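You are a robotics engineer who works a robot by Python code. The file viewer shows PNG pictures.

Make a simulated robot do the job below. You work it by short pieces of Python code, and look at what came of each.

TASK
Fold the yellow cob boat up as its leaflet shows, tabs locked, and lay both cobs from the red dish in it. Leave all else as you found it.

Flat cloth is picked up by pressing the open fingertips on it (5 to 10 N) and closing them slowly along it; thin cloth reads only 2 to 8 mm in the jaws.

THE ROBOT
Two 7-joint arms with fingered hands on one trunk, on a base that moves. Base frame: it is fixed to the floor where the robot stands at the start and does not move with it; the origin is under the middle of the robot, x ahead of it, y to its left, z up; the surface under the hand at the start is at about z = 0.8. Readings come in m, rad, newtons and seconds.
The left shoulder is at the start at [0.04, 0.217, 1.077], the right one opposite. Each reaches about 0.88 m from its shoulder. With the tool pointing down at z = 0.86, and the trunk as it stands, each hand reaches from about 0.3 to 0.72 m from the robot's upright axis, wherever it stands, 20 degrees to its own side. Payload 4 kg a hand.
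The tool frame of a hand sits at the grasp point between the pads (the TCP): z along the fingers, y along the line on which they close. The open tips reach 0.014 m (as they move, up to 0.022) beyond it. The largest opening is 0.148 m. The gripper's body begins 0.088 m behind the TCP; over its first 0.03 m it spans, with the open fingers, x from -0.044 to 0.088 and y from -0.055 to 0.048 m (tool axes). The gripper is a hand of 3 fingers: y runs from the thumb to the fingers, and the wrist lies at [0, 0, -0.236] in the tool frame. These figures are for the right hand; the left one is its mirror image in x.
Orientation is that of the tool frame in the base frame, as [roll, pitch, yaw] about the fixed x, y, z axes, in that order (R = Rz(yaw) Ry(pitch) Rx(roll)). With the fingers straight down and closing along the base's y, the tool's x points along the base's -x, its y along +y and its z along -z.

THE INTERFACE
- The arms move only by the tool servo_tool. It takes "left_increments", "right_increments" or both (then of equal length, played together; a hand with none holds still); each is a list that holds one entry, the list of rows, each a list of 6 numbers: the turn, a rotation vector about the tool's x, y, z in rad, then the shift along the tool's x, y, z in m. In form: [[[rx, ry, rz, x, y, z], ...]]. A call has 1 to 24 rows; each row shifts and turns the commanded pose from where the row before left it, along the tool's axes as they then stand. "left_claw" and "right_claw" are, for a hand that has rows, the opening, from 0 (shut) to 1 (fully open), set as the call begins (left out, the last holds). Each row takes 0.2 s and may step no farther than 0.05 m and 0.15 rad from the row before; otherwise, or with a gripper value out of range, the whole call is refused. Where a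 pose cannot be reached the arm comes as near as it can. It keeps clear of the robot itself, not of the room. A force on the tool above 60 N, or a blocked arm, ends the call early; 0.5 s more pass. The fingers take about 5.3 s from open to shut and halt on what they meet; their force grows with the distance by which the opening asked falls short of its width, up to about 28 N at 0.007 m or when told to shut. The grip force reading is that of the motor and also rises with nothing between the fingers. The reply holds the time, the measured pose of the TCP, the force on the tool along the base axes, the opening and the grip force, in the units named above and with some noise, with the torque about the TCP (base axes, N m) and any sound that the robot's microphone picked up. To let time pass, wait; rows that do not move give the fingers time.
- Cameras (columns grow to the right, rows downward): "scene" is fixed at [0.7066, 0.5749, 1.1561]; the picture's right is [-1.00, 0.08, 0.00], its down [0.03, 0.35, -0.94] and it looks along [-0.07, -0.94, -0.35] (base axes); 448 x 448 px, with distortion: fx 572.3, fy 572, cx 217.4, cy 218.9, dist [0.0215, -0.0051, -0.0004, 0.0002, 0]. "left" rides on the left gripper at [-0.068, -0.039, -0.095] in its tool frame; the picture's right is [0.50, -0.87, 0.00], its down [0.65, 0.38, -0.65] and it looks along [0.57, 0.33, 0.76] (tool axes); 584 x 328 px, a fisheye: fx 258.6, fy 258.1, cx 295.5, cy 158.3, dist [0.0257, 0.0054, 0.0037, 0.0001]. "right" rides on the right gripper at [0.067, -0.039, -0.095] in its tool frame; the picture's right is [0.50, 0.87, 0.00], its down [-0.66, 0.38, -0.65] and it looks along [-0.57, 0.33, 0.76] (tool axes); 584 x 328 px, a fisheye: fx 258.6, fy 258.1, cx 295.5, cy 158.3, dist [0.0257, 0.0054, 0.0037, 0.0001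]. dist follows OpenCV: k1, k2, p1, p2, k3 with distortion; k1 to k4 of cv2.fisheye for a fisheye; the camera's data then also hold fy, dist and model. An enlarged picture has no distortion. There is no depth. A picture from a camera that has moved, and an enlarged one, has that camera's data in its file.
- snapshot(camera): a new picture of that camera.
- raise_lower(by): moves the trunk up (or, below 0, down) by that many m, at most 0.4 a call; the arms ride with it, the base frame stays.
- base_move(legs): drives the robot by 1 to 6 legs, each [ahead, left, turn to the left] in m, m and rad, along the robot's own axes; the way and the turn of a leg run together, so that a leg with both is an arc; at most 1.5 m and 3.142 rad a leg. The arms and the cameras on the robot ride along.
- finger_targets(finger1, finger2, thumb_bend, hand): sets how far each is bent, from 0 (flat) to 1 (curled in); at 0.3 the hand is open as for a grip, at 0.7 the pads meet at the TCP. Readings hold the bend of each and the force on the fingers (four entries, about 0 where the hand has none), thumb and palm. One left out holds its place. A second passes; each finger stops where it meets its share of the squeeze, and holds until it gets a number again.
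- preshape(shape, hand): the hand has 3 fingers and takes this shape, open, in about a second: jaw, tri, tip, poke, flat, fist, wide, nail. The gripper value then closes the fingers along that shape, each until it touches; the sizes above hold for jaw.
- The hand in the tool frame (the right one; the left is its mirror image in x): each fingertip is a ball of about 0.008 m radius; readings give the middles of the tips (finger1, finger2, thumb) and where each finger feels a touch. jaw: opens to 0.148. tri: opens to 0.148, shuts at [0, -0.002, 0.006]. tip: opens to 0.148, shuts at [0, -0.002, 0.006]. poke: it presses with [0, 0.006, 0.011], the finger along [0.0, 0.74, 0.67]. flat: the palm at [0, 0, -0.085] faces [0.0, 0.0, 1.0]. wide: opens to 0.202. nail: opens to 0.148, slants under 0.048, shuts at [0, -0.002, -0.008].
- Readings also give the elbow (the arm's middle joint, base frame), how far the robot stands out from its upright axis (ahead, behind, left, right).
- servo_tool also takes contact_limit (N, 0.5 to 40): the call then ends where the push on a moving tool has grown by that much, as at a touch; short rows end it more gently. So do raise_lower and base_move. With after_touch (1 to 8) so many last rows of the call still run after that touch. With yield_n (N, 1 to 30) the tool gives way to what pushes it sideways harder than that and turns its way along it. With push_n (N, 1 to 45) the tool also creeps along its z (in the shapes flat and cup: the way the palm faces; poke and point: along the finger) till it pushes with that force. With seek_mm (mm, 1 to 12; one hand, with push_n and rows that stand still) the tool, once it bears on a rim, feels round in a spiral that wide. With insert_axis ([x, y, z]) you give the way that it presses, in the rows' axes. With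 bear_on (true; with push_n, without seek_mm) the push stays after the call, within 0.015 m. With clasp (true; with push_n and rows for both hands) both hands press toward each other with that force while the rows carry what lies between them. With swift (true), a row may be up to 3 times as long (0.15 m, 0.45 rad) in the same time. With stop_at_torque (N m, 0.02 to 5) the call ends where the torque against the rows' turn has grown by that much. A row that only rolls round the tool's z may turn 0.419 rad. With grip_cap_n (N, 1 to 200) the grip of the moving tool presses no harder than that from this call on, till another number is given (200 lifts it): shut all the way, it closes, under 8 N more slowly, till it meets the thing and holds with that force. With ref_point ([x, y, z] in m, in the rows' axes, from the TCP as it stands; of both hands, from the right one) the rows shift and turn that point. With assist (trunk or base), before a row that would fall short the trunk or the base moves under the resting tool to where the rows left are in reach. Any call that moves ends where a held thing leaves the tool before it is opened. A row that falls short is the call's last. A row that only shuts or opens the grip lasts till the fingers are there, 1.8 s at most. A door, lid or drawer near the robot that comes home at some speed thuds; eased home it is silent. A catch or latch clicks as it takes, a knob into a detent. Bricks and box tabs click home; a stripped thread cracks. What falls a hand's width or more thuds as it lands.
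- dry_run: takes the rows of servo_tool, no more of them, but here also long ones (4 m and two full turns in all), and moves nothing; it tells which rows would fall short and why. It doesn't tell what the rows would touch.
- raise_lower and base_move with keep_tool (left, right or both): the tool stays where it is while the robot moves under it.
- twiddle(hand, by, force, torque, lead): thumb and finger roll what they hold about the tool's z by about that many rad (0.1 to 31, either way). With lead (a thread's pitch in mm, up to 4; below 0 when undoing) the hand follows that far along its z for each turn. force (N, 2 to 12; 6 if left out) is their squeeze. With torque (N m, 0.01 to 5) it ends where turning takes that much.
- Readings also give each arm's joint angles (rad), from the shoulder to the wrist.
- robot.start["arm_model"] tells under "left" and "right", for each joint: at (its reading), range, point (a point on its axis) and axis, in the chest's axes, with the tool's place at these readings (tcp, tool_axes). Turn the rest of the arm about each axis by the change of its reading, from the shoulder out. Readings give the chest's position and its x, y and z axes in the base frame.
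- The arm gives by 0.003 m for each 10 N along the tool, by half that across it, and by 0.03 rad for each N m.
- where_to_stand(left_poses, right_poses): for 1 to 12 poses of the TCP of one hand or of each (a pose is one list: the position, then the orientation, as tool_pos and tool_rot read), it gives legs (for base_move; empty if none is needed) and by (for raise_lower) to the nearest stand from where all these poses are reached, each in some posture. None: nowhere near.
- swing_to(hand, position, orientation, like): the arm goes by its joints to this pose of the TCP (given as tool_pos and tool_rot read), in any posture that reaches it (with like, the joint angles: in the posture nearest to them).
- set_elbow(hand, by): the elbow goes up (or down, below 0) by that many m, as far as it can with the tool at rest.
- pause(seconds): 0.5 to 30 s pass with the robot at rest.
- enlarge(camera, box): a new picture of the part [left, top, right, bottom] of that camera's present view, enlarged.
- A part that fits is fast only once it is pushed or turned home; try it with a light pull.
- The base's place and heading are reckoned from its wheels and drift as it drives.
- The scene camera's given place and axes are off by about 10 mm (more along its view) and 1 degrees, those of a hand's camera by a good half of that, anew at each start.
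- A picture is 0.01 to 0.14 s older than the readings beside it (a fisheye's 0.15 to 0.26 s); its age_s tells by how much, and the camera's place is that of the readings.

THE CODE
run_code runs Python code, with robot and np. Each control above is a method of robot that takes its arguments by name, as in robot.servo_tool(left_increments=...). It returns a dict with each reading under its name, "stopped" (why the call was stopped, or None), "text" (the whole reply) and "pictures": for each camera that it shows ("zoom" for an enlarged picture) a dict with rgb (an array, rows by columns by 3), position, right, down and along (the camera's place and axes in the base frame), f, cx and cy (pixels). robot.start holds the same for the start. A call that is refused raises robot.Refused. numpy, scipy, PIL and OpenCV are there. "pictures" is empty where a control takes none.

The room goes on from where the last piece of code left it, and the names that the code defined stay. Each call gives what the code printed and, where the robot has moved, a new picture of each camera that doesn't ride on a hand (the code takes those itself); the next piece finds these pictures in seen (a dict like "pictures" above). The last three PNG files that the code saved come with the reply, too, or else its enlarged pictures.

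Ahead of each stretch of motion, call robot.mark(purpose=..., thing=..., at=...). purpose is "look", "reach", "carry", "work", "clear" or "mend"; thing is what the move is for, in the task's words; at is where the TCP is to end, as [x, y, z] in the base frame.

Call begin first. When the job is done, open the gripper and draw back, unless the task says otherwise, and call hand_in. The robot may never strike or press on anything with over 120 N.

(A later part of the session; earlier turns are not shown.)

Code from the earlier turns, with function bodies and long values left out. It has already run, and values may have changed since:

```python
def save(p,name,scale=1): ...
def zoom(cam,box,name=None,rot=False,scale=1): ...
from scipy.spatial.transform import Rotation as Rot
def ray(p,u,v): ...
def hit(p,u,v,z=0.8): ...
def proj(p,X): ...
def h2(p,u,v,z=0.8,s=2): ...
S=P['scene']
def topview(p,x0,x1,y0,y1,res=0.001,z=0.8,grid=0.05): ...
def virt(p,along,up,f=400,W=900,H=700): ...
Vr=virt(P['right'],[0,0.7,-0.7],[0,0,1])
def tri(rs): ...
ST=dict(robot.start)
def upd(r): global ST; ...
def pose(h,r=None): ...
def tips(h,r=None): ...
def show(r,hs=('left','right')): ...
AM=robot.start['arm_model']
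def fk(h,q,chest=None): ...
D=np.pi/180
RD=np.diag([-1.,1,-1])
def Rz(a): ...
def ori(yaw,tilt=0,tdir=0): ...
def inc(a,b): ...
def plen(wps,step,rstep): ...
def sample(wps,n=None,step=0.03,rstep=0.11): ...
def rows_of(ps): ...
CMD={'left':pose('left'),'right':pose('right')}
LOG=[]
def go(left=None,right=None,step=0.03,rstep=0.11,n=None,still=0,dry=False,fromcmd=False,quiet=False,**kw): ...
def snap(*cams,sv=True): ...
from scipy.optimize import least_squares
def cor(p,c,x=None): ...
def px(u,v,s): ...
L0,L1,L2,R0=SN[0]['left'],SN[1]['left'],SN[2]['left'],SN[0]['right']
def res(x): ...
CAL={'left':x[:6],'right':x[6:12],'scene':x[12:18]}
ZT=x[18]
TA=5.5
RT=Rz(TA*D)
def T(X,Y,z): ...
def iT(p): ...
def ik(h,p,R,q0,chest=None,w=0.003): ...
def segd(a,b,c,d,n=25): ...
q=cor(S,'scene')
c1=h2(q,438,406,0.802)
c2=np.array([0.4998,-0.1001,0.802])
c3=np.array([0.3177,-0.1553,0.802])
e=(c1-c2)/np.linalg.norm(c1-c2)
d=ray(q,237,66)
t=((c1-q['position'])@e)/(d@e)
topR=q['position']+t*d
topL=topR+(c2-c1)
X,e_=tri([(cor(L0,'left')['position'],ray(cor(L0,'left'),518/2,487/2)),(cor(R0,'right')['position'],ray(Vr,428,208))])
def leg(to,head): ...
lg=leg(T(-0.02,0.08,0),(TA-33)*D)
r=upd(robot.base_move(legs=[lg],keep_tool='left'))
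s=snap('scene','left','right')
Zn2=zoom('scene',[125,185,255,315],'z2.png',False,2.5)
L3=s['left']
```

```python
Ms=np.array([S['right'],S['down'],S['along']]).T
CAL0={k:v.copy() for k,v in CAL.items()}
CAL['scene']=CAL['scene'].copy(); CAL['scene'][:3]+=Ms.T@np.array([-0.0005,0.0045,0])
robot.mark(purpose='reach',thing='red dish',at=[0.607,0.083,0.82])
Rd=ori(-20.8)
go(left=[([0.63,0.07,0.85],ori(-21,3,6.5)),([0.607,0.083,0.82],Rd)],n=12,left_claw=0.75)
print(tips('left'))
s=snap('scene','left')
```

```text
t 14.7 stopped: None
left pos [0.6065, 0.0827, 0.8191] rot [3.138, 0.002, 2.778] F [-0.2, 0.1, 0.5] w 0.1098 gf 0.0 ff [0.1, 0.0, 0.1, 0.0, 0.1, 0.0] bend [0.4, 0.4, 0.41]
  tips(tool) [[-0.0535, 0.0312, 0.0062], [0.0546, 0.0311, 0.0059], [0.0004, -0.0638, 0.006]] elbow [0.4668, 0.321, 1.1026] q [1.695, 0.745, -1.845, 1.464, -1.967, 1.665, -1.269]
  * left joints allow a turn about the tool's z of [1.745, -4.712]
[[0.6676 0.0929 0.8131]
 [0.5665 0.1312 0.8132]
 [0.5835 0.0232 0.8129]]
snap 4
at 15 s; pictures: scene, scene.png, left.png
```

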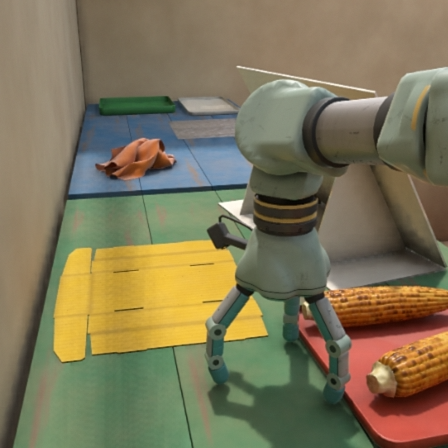

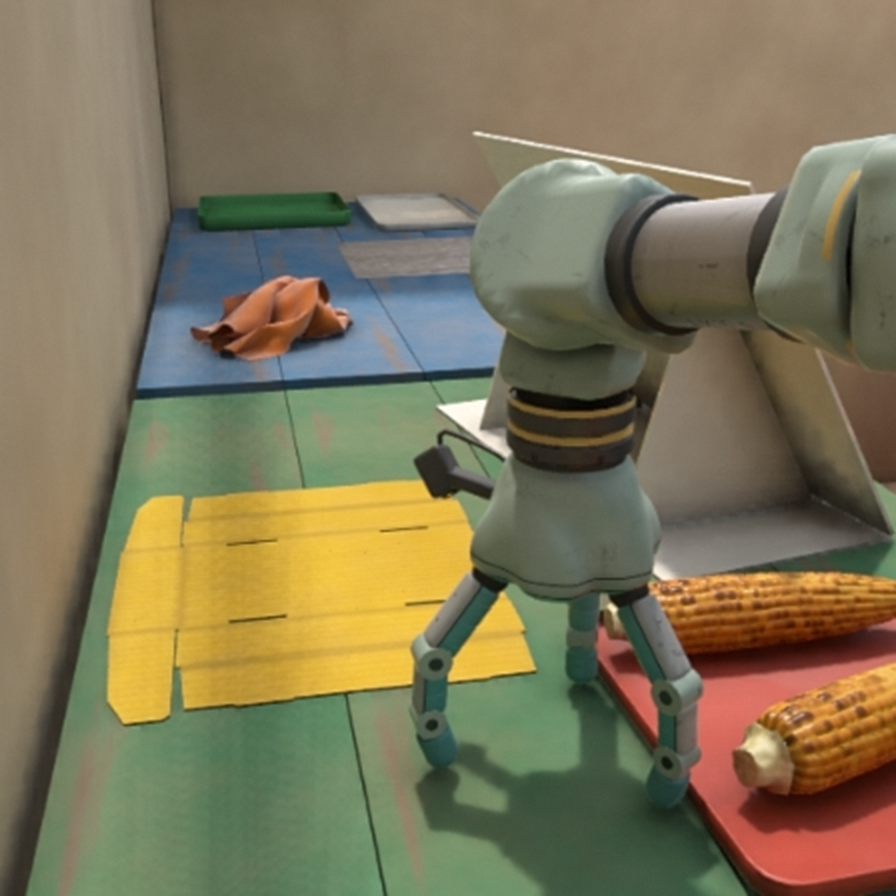

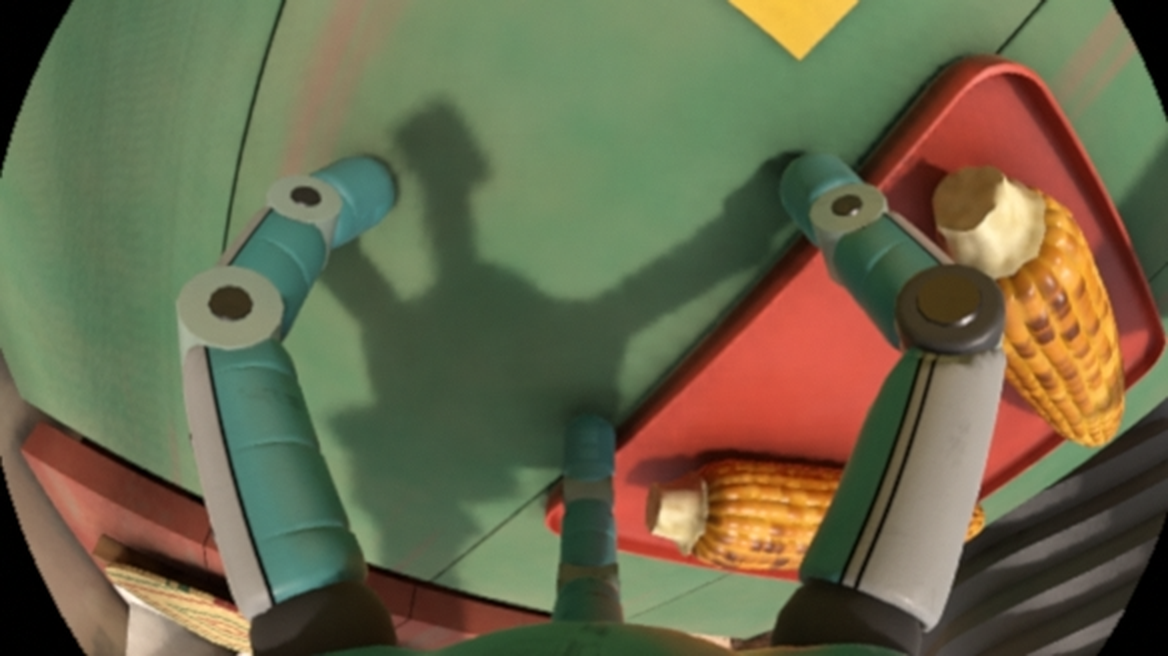

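```python
e_=T(0.527,0.023,0.8195)
robot.mark(purpose='work',thing='red dish',at=list(e_))
go(left=[(e_,ori(TA-30))],n=14,contact_limit=15)
s=snap('scene','left','right')
```

```text
t 18.7 stopped: None
left pos [0.5227, 0.0732, 0.8202] rot [-3.138, -0.002, 2.721] F [0.8, -0.5, 0.7] w 0.1101 gf 0.0 ff [0.0, 0.5, 0.1, 0.0, 1.2, 0.0] bend [0.4, 0.4, 0.4]
  tips(tool) [[-0.0535, 0.0312, 0.0062], [0.0547, 0.0326, 0.0058], [0.0004, -0.0638, 0.006]] elbow [0.4615, 0.3455, 1.1045] q [1.703, 0.803, -1.822, 1.815, -2.023, 1.669, -1.03]
  * left_touch [None, [0.0638, 0.0308, 0.0068], [0.005, -0.0715, 0.0061]]
  * left joints allow a turn about the tool's z of [1.92, -4.538]
snap 5
at 19 s; pictures: scene, scene.png, left.png, right.png
```

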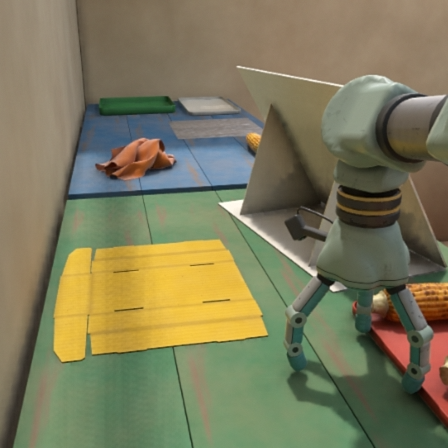

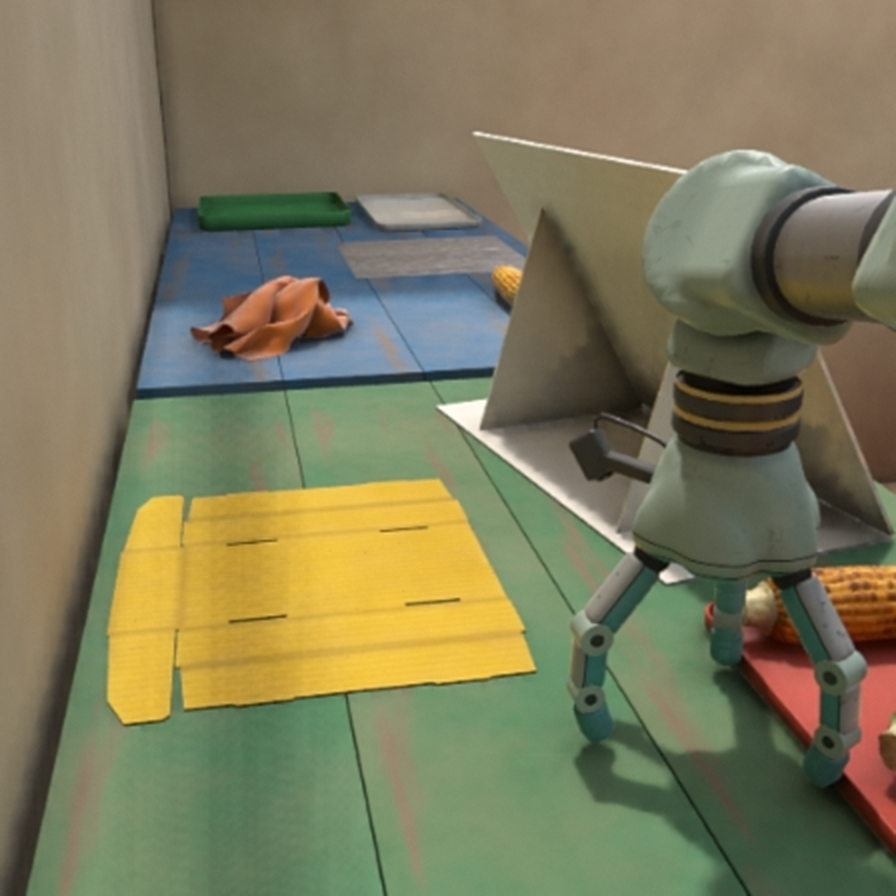

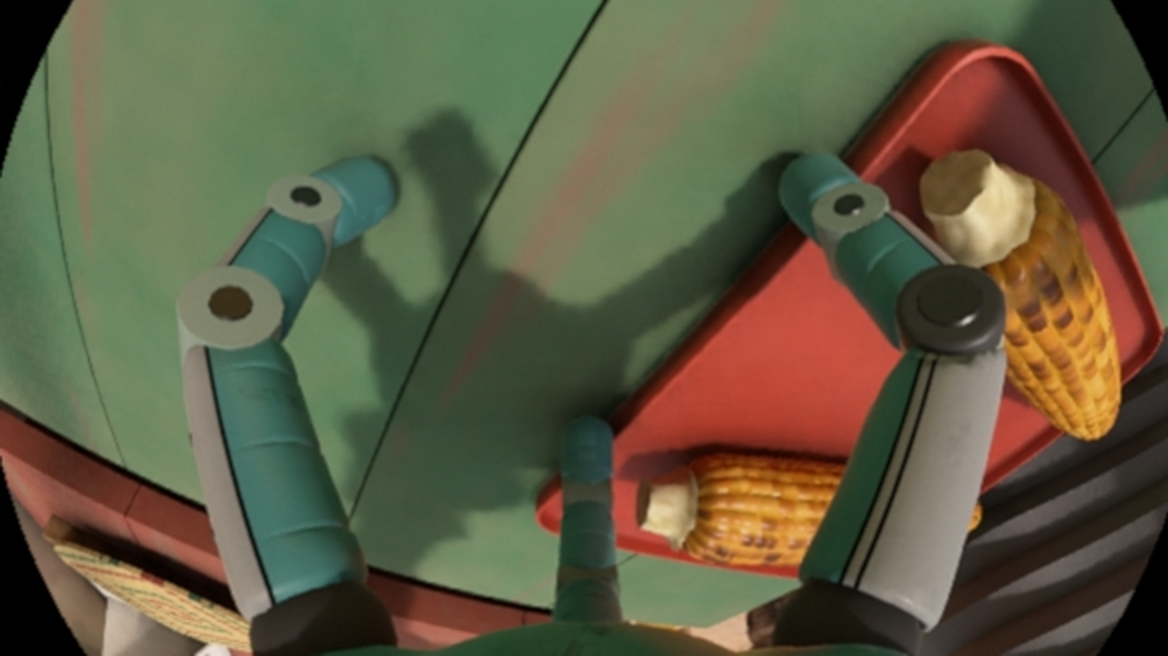

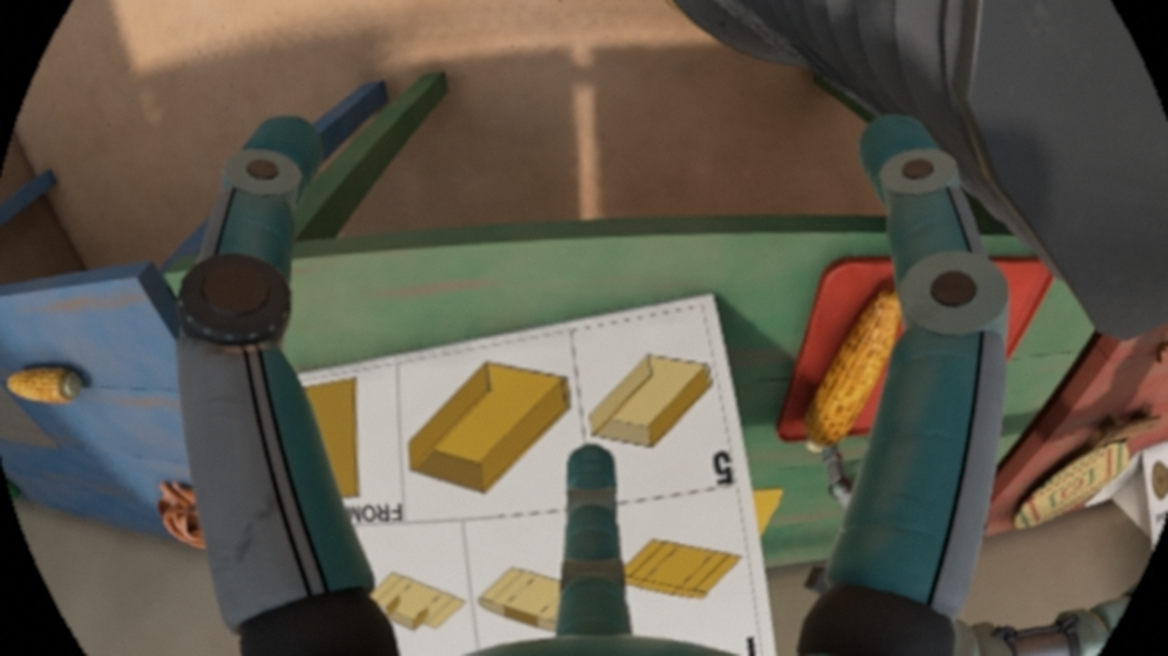

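```python
Rv=ori(TA-30)
a=T(0.649,-0.124,0.821)
wp=[(T(0.56,0.0,0.835),Rv),(T(0.635,-0.108,0.832),Rv),(a,Rv)]
r=go(left=wp,dry=True)
if 'every row is in reach' in r:
    robot.mark(purpose='reach',thing='yellow cob boat',at=list(T(0.649,-0.124,0.815)))
    go(left=wp,step=0.025)
    go(left=[(T(0.649,-0.124,0.811),Rv)],n=6,contact_limit=3)
    print(iT(tips('left')))
    s=snap('scene','left')
```

```text
every row is in reach
left fingertips at the last pose, as now bent (base frame): [[0.719, -0.057, 0.814], [0.621, -0.01, 0.814], [0.631, -0.119, 0.814]]
t 21.6 stopped: None
left pos [0.6591, -0.0612, 0.82] rot [-3.14, 0.004, 2.71] F [-0.4, -0.3, 0.5] w 0.1108 gf 0.1 ff [0.0, 0.0, 0.0, 0.0, 0.0, 0.1] bend [0.4, 0.4, 0.4]
  tips(tool) [[-0.0535, 0.0312, 0.0062], [0.0553, 0.031, 0.0062], [0.0001, -0.0645, 0.0069]] elbow [0.4541, 0.1338, 1.086] q [1.621, 0.225, -1.85, 0.654, -1.862, 1.731, -1.655]
  * left joints allow a turn about the tool's z of [1.222, -4.712]
t 23.1 stopped: stopped in row 5 (left hand): the force on the tool changed by as much as was asked; the commanded pose now lies on the row's line, as far along as the tool got
left pos [0.6556, -0.0634, 0.8168] rot [3.138, 0.0, 2.708] F [-0.4, 0.1, 0.2] w 0.1106 gf 0.0 ff [0.0, 0.1, 0.0, 0.2, 0.0, 0.0] bend [0.4, 0.4, 0.4]
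  tips(tool) [[-0.0535, 0.0312, 0.0062], [0.0545, 0.0319, 0.0061], [0.0001, -0.0645, 0.0069]] elbow [0.4533, 0.1347, 1.0864] q [1.618, 0.222, -1.854, 0.658, -1.862, 1.731, -1.648]
  * left joints allow a turn about the tool's z of [1.222, -4.712]
  * stopped in row 5 (left hand) the force on the tool changed by as much as was asked; the commanded pose now lies on the row's line, as far along as the tool got
[[ 0.7084 -0.126   0.8107]
 [ 0.6156 -0.0709  0.8108]
 [ 0.6138 -0.1815  0.8097]]
snap 6
at 23 s; pictures: scene, scene.png, left.png
```

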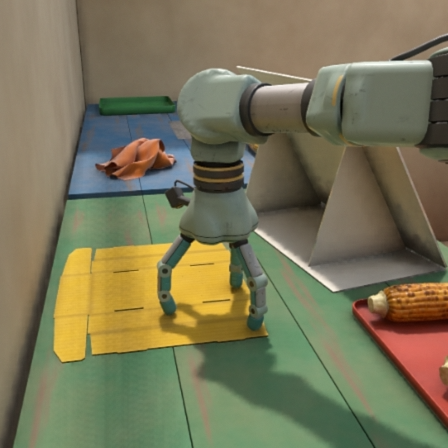

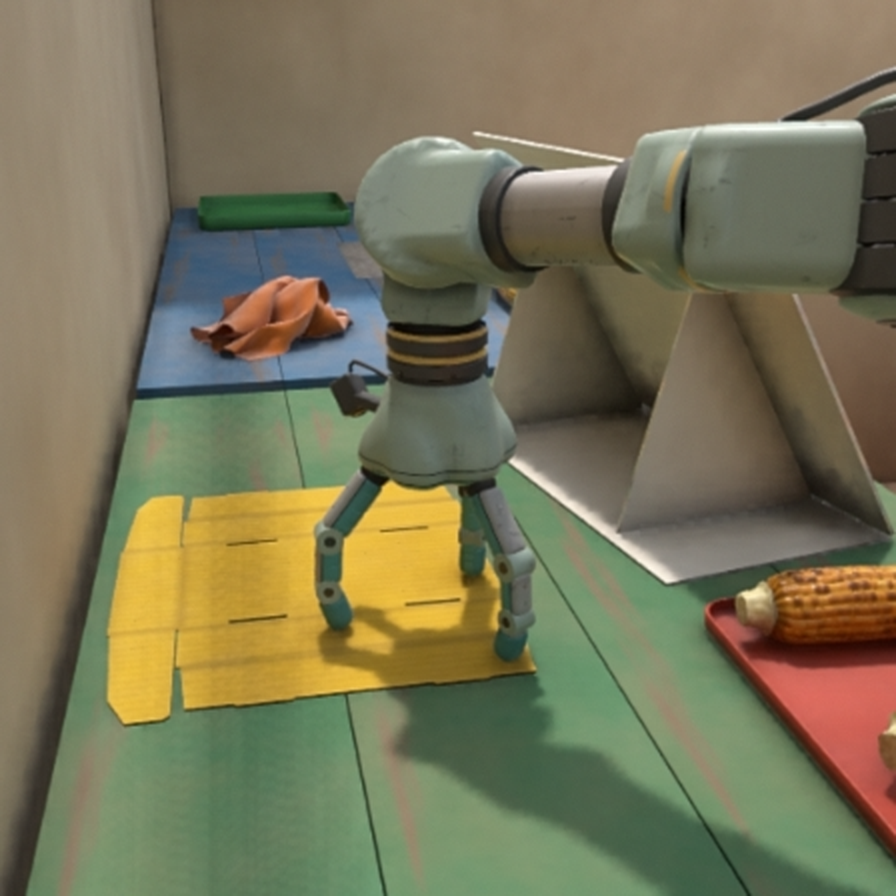

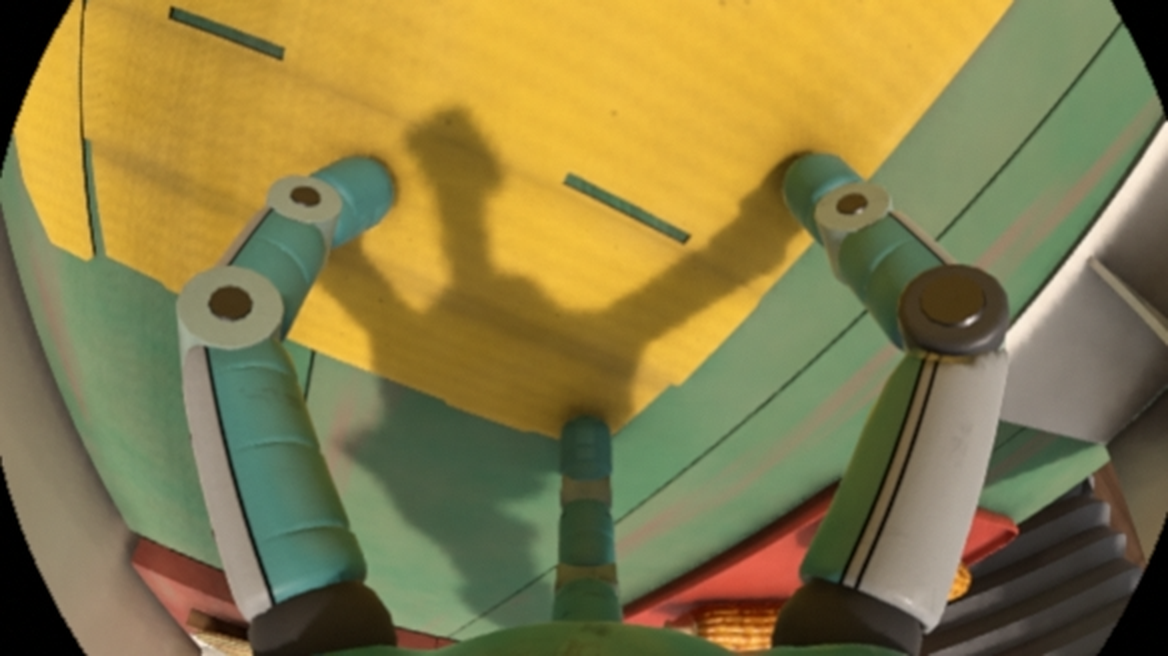

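```python
def raw(h,ps,pre=0,post=0,quiet=False,**kw):
    rows=[[0.]*6]*pre+(rows_of(ps) if ps else [])+[[0.]*6]*post
    r=upd(robot.servo_tool(**{h+'_increments':[rows]},**kw)); LOG.append({k:v for k,v in r.items() if k!='pictures'})
    CMD[h]=pose(h) if (r['stopped'] or 'push_n' in kw or not ps) else ps[-1]
    if not quiet: show(r,[h])
    return r
p0,R0_=pose('left'); pend=p0+T(-0.100,0.275,0)
robot.mark(purpose='carry',thing='yellow cob boat',at=list(pend))
raw('left',sample([(p0,Rv),(p0+0.35*(pend-p0),Rv)],7),pre=3,push_n=4,bear_on=True)
s=snap('scene','left')
```

```text
t 25.7 stopped: None
left pos [0.6138, 0.0308, 0.8164] rot [3.137, 0.009, 2.707] F [0.0, -0.5, 2.7] w 0.1118 gf 0.1 ff [3.4, 0.0, 0.0, 0.0, 0.0, 0.0] bend [0.39, 0.4, 0.4]
  tips(tool) [[-0.0561, 0.0315, 0.0054], [0.0553, 0.032, 0.006], [0.0001, -0.063, 0.0061]] elbow [0.4725, 0.2724, 1.101] q [1.679, 0.604, -1.85, 1.332, -1.937, 1.646, -1.326]
  * left_still pressing with 4
  * left_touch [[-0.0574, 0.0357, 0.0137], None, None]
  * left joints allow a turn about the tool's z of [1.571, -4.712]
snap 7
at 26 s; pictures: scene, scene.png, left.png
```

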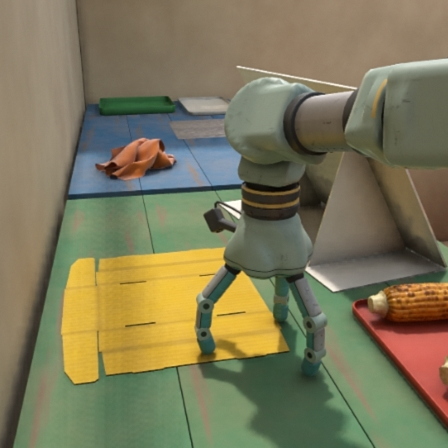

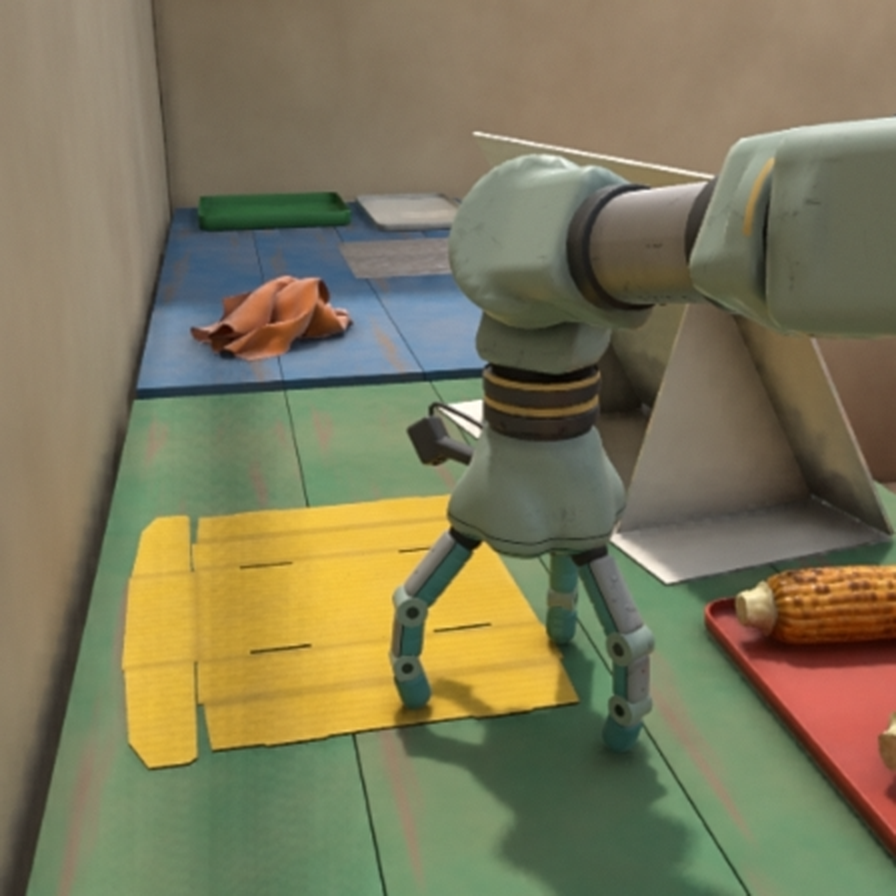

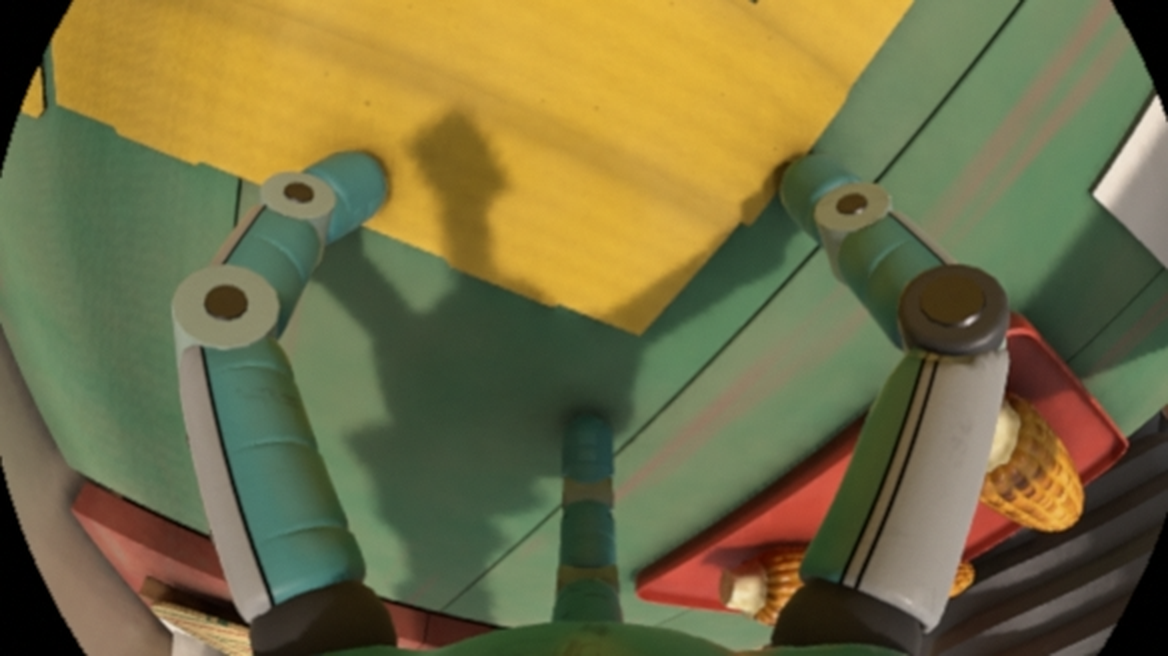

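```python
ZB=0.8015
def fit2d(A,B):
    A=np.array(A)[:,:2];B=np.array(B)[:,:2];a=A-A.mean(0);b=B-B.mean(0)
    th=np.arctan2((a[:,0]*b[:,1]-a[:,1]*b[:,0]).sum(),(a*b).sum());R=Rz(th)[:2,:2];t=B.mean(0)-R@A.mean(0)
    return np.r_[t,th],np.linalg.norm(A@R.T+t-B,axis=1)
def B(u,v,h=0): return np.array([BP[0],BP[1],ZB])+Rz(BP[2])@np.array([u,v,h],float)
def iB(p): return (np.asarray(p)-np.array([BP[0],BP[1],ZB]))@Rz(BP[2])
q=cor(s['scene'],'scene')
BP,e=fit2d([(.075,-.0593),(.0383,-.0593),(.075,.0593),(.0383,.0593),(-.0383,.0593),(-.075,.0593)],[h2(q,u,v,ZT+0.0015) for u,v in[(241,567),(292,563),(251,652),(311,646),(434,630),(491,624)]])
print(iT(B(0,0)),BP[2]/D,e)
print(iB(h2(cor(s['left'],'left'),640,335,ZB)),iB(h2(cor(s['left'],'left'),57,103,ZB)),iB(tips('left')))
a=B(-0.050,0.070,0.02);print(iT(a))
Rv=ori(BP[2]/D-30)
p0=pose('left')[0]
r=go(left=[(p0+[0,0,0.012],Rv),(a+[0,0,0.006],Rv),(a,Rv)],dry=True)
```

```text
[ 0.692  -0.1712  0.8015] 7.32348053731857 [0.0013 0.001  0.0001 0.0013 0.0008 0.0001]
[-0.101   0.1561  0.    ] [0.0994 0.1583 0.    ] [[-0.0092  0.1422  0.0101]
 [-0.1032  0.202   0.0085]
 [-0.1071  0.0922  0.0085]]
[ 0.6398 -0.1028  0.8215]
every row is in reach
left fingertips at the last pose, as now bent (base frame): [[0.71, -0.033, 0.812], [0.607, 0.009, 0.813], [0.622, -0.1, 0.813]]
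at 26 s; pictures: scene
```

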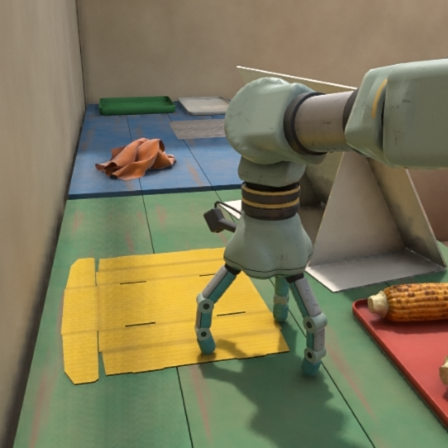

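```python
a=B(-0.044,0.063,0.019)
robot.mark(purpose='mend',thing='yellow cob boat',at=list(a-[0,0,0.005]))
go(left=[(p0+[0,0,0.012],Rv),(a+[0,0,0.006],Rv),(a,Rv)],n=8,left_claw=1.0)
raw('left',None,pre=5,push_n=5,bear_on=True)
print(iB(tips('left')))
p0=pose('left')[0]
BP_t=np.r_[T(0.6025,0.065,0)[:2],TA*D]
pend=np.r_[BP_t[:2],ZB]+Rz(BP_t[2])@iB(p0); Rend=ori(TA-30)
robot.mark(purpose='carry',thing='yellow cob boat',at=list(pend))
path=sample([(p0,Rv),(pend,Rend)],20)
raw('left',path[:5],push_n=5,bear_on=True)
s=snap('scene','left')
```

```text
t 27.9 stopped: None
left pos [0.6533, -0.0467, 0.8194] rot [3.14, -0.011, 2.753] F [0.9, 0.7, -0.1] w 0.1469 gf 0.0 ff [0.0, 0.0, 0.1, 0.1, 0.1, 0.0] bend [0.3, 0.3, 0.31]
  tips(tool) [[-0.0705, 0.0411, 0.0057], [0.071, 0.0413, 0.0062], [0.0002, -0.0824, 0.0065]] elbow [0.4606, 0.159, 1.0916] q [1.635, 0.288, -1.859, 0.771, -1.857, 1.723, -1.562]
  * left joints allow a turn about the tool's z of [1.396, -4.712]
t 29.0 stopped: None
left pos [0.6517, -0.0482, 0.814] rot [3.14, -0.006, 2.753] F [-0.1, 0.3, 4.7] w 0.1469 gf 0.0 ff [2.3, 1.0, 0.0, 0.0, 1.5, 0.0] bend [0.3, 0.3, 0.31]
  tips(tool) [[-0.0705, 0.0411, 0.0057], [0.071, 0.0413, 0.0062], [0.0002, -0.0824, 0.0065]] elbow [0.4621, 0.1583, 1.0898] q [1.627, 0.29, -1.855, 0.777, -1.861, 1.709, -1.55]
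  * left_mean force [0.13, 0.18, 1.88]
  * left_still pressing with 5
  * left_touch [[-0.0717, 0.0412, 0.0117], [0.0714, 0.0407, 0.0133], [0.0, -0.0823, 0.0127]]
  * right_mean force [-0.32, -0.09, 0.22]
  * left joints allow a turn about the tool's z of [1.396, -4.712]
[[ 0.0356  0.0632  0.0064]
 [-0.0874  0.1333  0.0068]
 [-0.0869 -0.0093  0.0059]]
t 30.4 stopped: None
left pos [0.6302, -0.0027, 0.8146] rot [-3.138, -0.005, 2.74] F [0.7, -2.1, 4.7] w 0.148 gf 0.0 ff [2.0, 1.8, 0.1, 0.0, 1.0, 0.0] bend [0.29, 0.3, 0.3]
  tips(tool) [[-0.0723, 0.0421, 0.0059], [0.071, 0.0413, 0.0062], [0.0002, -0.0824, 0.0065]] elbow [0.4741, 0.2262, 1.0965] q [1.66, 0.482, -1.852, 1.121, -1.892, 1.665, -1.395]
  * left_still pressing with 5
  * left_touch [[-0.0721, 0.0419, 0.0122], [0.0705, 0.0408, 0.0133], [0.0003, -0.0817, 0.0137]]
  * left joints allow a turn about the tool's z of [1.571, -4.712]
snap 8
at 30 s; pictures: scene, scene.png, left.png
```

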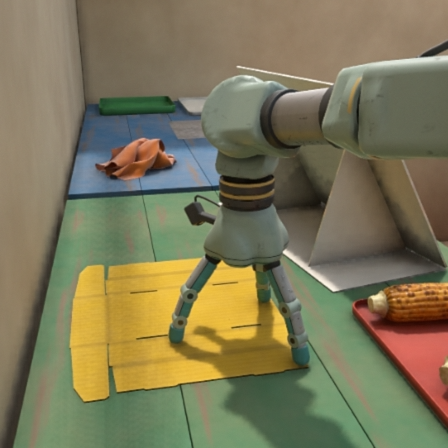

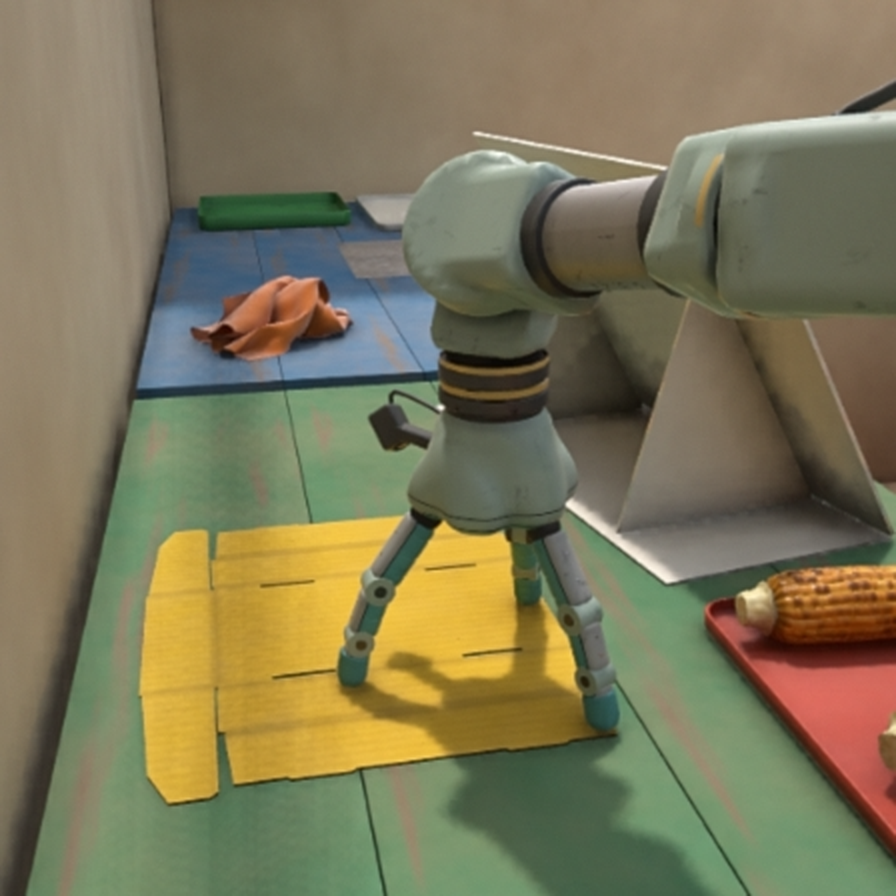

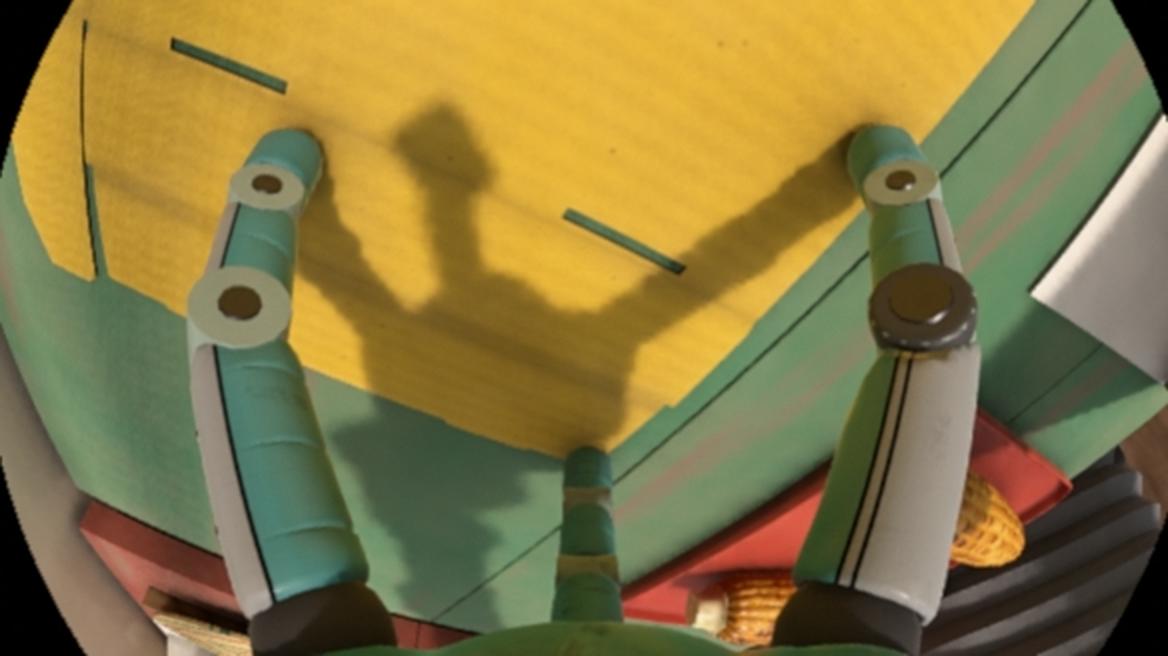

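```python
ZB=0.8012
q=cor(s['left'],'left')
BP,e=fit2d([(.075,.0593),(.0383,.0593),(-.0383,.0593),(-.075,.0593),(.1005,.1555),(-.1063,.108)],[h2(q,u,v,ZB) for u,v in[(172,43),(286,88),(565,213),(684,272),(105,275),(671,408)]])
print(iT(B(0,0)),BP[2]/D,e,iB(tips('left')))
q=cor(s['scene'],'scene')
b2,e=fit2d([(.075,-.0593),(.0383,-.0593),(.075,.0593),(-.0383,.0593),(-.075,.0593),(-.0383,-.0593),(-.075,-.0593)],[h2(q,u,v,ZT+0.0015) for u,v in[(261,585),(314,581),(273,677),(463,655),(522,649),(425,569),(475,565)]]);print(b2-BP,e)
p0,Rc=pose('left')
pend=np.r_[BP_t[:2],ZB]+Rz(BP_t[2])@iB(p0); Rend=ori(Rot.from_matrix(Rc@RD.T).as_rotvec()[2]/D+TA-BP[2]/D)
raw('left',sample([(p0,Rc),(pend,Rend)],16),push_n=5,bear_on=True)
s=snap('scene','left')
```

```text
[ 0.6797 -0.1363  0.8012] 6.863970813008457 [0.0016 0.0006 0.0003 0.0005 0.0008 0.001 ] [[ 0.0327  0.0749  0.007 ]
 [-0.092   0.1456  0.0074]
 [-0.0922  0.0031  0.0072]]
[ 0.0005 -0.0028 -0.0061] [0.0013 0.0008 0.0006 0.0003 0.0007 0.0009 0.0012]
t 34.2 stopped: None
left pos [0.5363, 0.1918, 0.8148] rot [3.141, 0.002, 2.716] F [0.6, -1.7, 4.7] w 0.1471 gf 0.1 ff [1.8, 1.8, 0.1, 0.1, 1.1, 0.1] bend [0.3, 0.3, 0.3]
  tips(tool) [[-0.0716, 0.0412, 0.0061], [0.0699, 0.041, 0.0054], [0.0002, -0.0824, 0.0065]] elbow [0.4176, 0.4421, 1.1051] q [1.768, 1.096, -1.916, 1.901, -2.039, 1.649, -1.236]
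  * left_still pressing with 5
  * left_touch [[-0.0711, 0.0418, 0.0131], [0.0695, 0.0404, 0.0116], [0.0003, -0.082, 0.0132]]
  * left joints allow a turn about the tool's z of [1.745, -4.712]
snap 9
at 34 s; pictures: scene, scene.png, left.png
```

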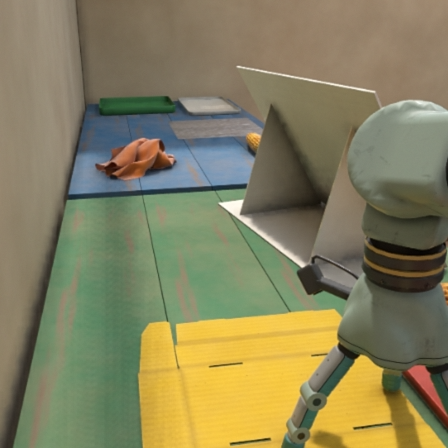

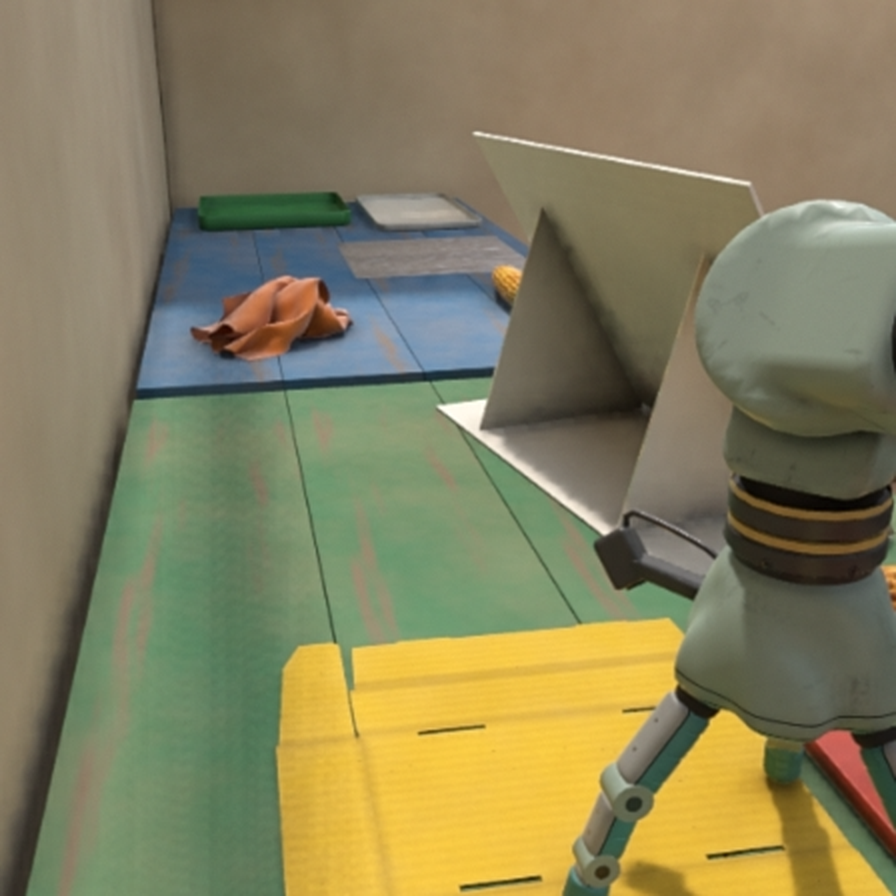

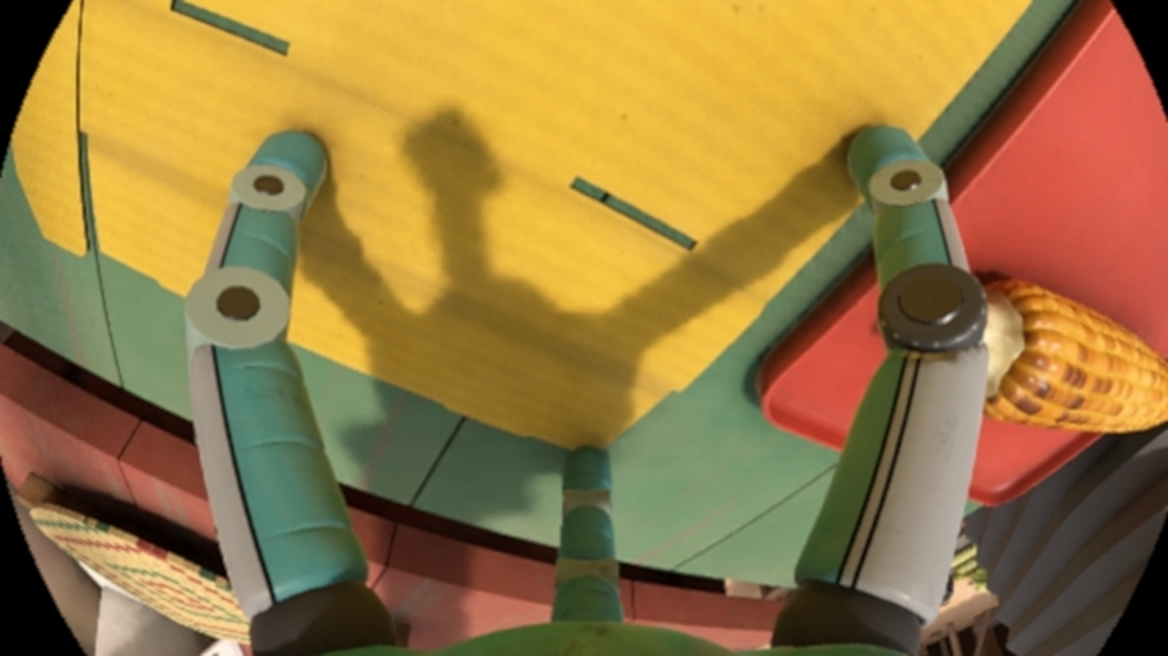

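```python
q=cor(s['left'],'left')
b1,e=fit2d([(.075,.0593),(.0383,.0593),(-.0383,.0593),(-.075,.0593),(.1005,.1555),(-.1063,.109)],[h2(q,u,v,ZB) for u,v in[(172,5),(288,48),(573,182),(695,246),(100,251),(682,393)]]);print(b1,e)
q=cor(s['scene'],'scene')
b2,e=fit2d([(.075,-.0593),(.0383,-.0593),(.075,.0593),(.0383,.0593),(-.0383,.0593),(-.075,.0593),(-.0383,-.0593)],[h2(q,u,v,ZB) for u,v in[(418,733),(485,726),(460,888),(542,879),(706,857),(784,848),(622,712)]]);print(b2,e)
BP=(b1+b2)/2;print(iT(B(0,0)),BP[2]/D)
A=BP[2]/D
for v in(0.02,0.045):
    Rn=ori(A-30,4,A+180)
    go(left=[(B(0.0,0.07,0.04),Rn),(B(0.131,v,0.02),Rn),(B(0.131,v,0.0),Rn)],dry=True)
for td in (15,22):
    Rh=ori(A+td-30,30,A+td)
    ph=B(-0.072,0.0,0.008)-Rh@np.array([0.023*0.866,-0.023*0.5,0.006]);print(iT(ph))
    go(right=[(T(0.30,-0.03,1.0),ori(A-25,10,A+td)),(ph+T(-0.02,0,0.06),Rh),(ph,Rh)],dry=True,n=20)
```

```text
[0.5958 0.1146 0.0949] [0.0011 0.0001 0.0008 0.0007 0.0011 0.0009]
[0.5984 0.1129 0.0811] [0.0003 0.0002 0.0005 0.0006 0.0004 0.0002 0.0004]
[0.6052 0.056  0.8012] 5.0400337081645485
every row is in reach
left fingertips at the last pose, as now bent (base frame): [[0.806, 0.154, 0.786], [0.678, 0.213, 0.795], [0.69, 0.072, 0.794]]
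every row is in reach
left fingertips at the last pose, as now bent (base frame): [[0.803, 0.179, 0.785], [0.676, 0.238, 0.795], [0.688, 0.097, 0.794]]
[0.5496 0.0608 0.8259]
every row is in reach
right fingertips at the last pose, as now bent (base frame): [[0.486, 0.169, 0.803], [0.61, 0.139, 0.864], [0.534, 0.036, 0.803]]
[0.549  0.0628 0.8259]
every row is in reach
right fingertips at the last pose, as now bent (base frame): [[0.479, 0.164, 0.802], [0.606, 0.149, 0.864], [0.543, 0.038, 0.802]]
at 34 s; pictures: scene
```

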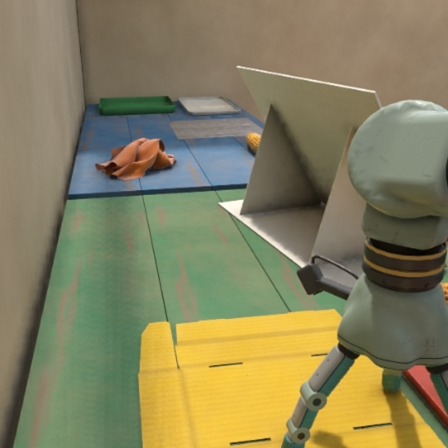

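```python
td=15
Rh=ori(A+td-30,30,A+td)
ph=B(-0.070,0.005,0.008)-Rh@np.array([0.023*0.866,-0.023*0.5,0.006])
p0,Rc=pose('left')
robot.mark(purpose='reach',thing='yellow cob boat',at=list(ph))
go(left=[(p0+[0,0,0.02],Rc),(B(0.06,0.055,0.035),Rn),(B(0.131,0.04,0.02),Rn)],
   right=[(T(0.30,-0.03,1.0),ori(A-25,10,A+td)),(ph+T(-0.035,-0.005,0.07),Rh),(ph+[0,0,0.015],Rh)],n=22,left_claw=0.315,right_claw=0.52)
print(iB(tips('left')),iB(tips('right')))
s=snap('scene','left','right')
```

```text
t 40.0 stopped: None
left pos [0.7216, 0.1639, 0.818] rot [-3.108, -0.069, 2.71] F [-0.3, -0.1, 0.3] w 0.0482 gf 0.0 ff [0.0, 0.0, 0.0, 0.1, 0.1, 0.1] bend [0.61, 0.61, 0.49]
  tips(tool) [[-0.0271, 0.0147, -0.0085], [0.0268, 0.0155, -0.0086], [-0.0004, -0.0327, -0.0085]] elbow [0.4736, 0.2617, 1.0865] q [1.635, 0.574, -1.944, 0.593, -1.791, 1.803, -2.114]
right pos [0.5448, 0.118, 0.8423] rot [2.86, 0.449, 2.897] F [-0.2, -0.2, 0.0] w 0.0774 gf 0.1 ff [0.0, 0.0, 0.0, 0.0, 0.0, 0.0] bend [0.49, 0.49, 0.49]
  tips(tool) [[0.0409, 0.0229, 0.0063], [-0.041, 0.0226, 0.0058], [0.0004, -0.0465, 0.0058]] elbow [0.2731, -0.1587, 1.0402] q [1.447, -0.325, -1.508, 1.255, -2.522, 1.484, 2.47]
  * left joints allow a turn about the tool's z of [0.873, -5.236]
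  * right joints allow a turn about the tool's z of [0.698, -5.76]
[[0.1598 0.0383 0.0229]
 [0.1136 0.0657 0.0267]
 [0.1133 0.0104 0.0263]] [[-0.0789  0.0434  0.0236]
 [-0.0095  0.0189  0.0595]
 [-0.0585 -0.0343  0.0243]]
snap 10
at 40 s; pictures: scene, scene.png, left.png, right.png
```

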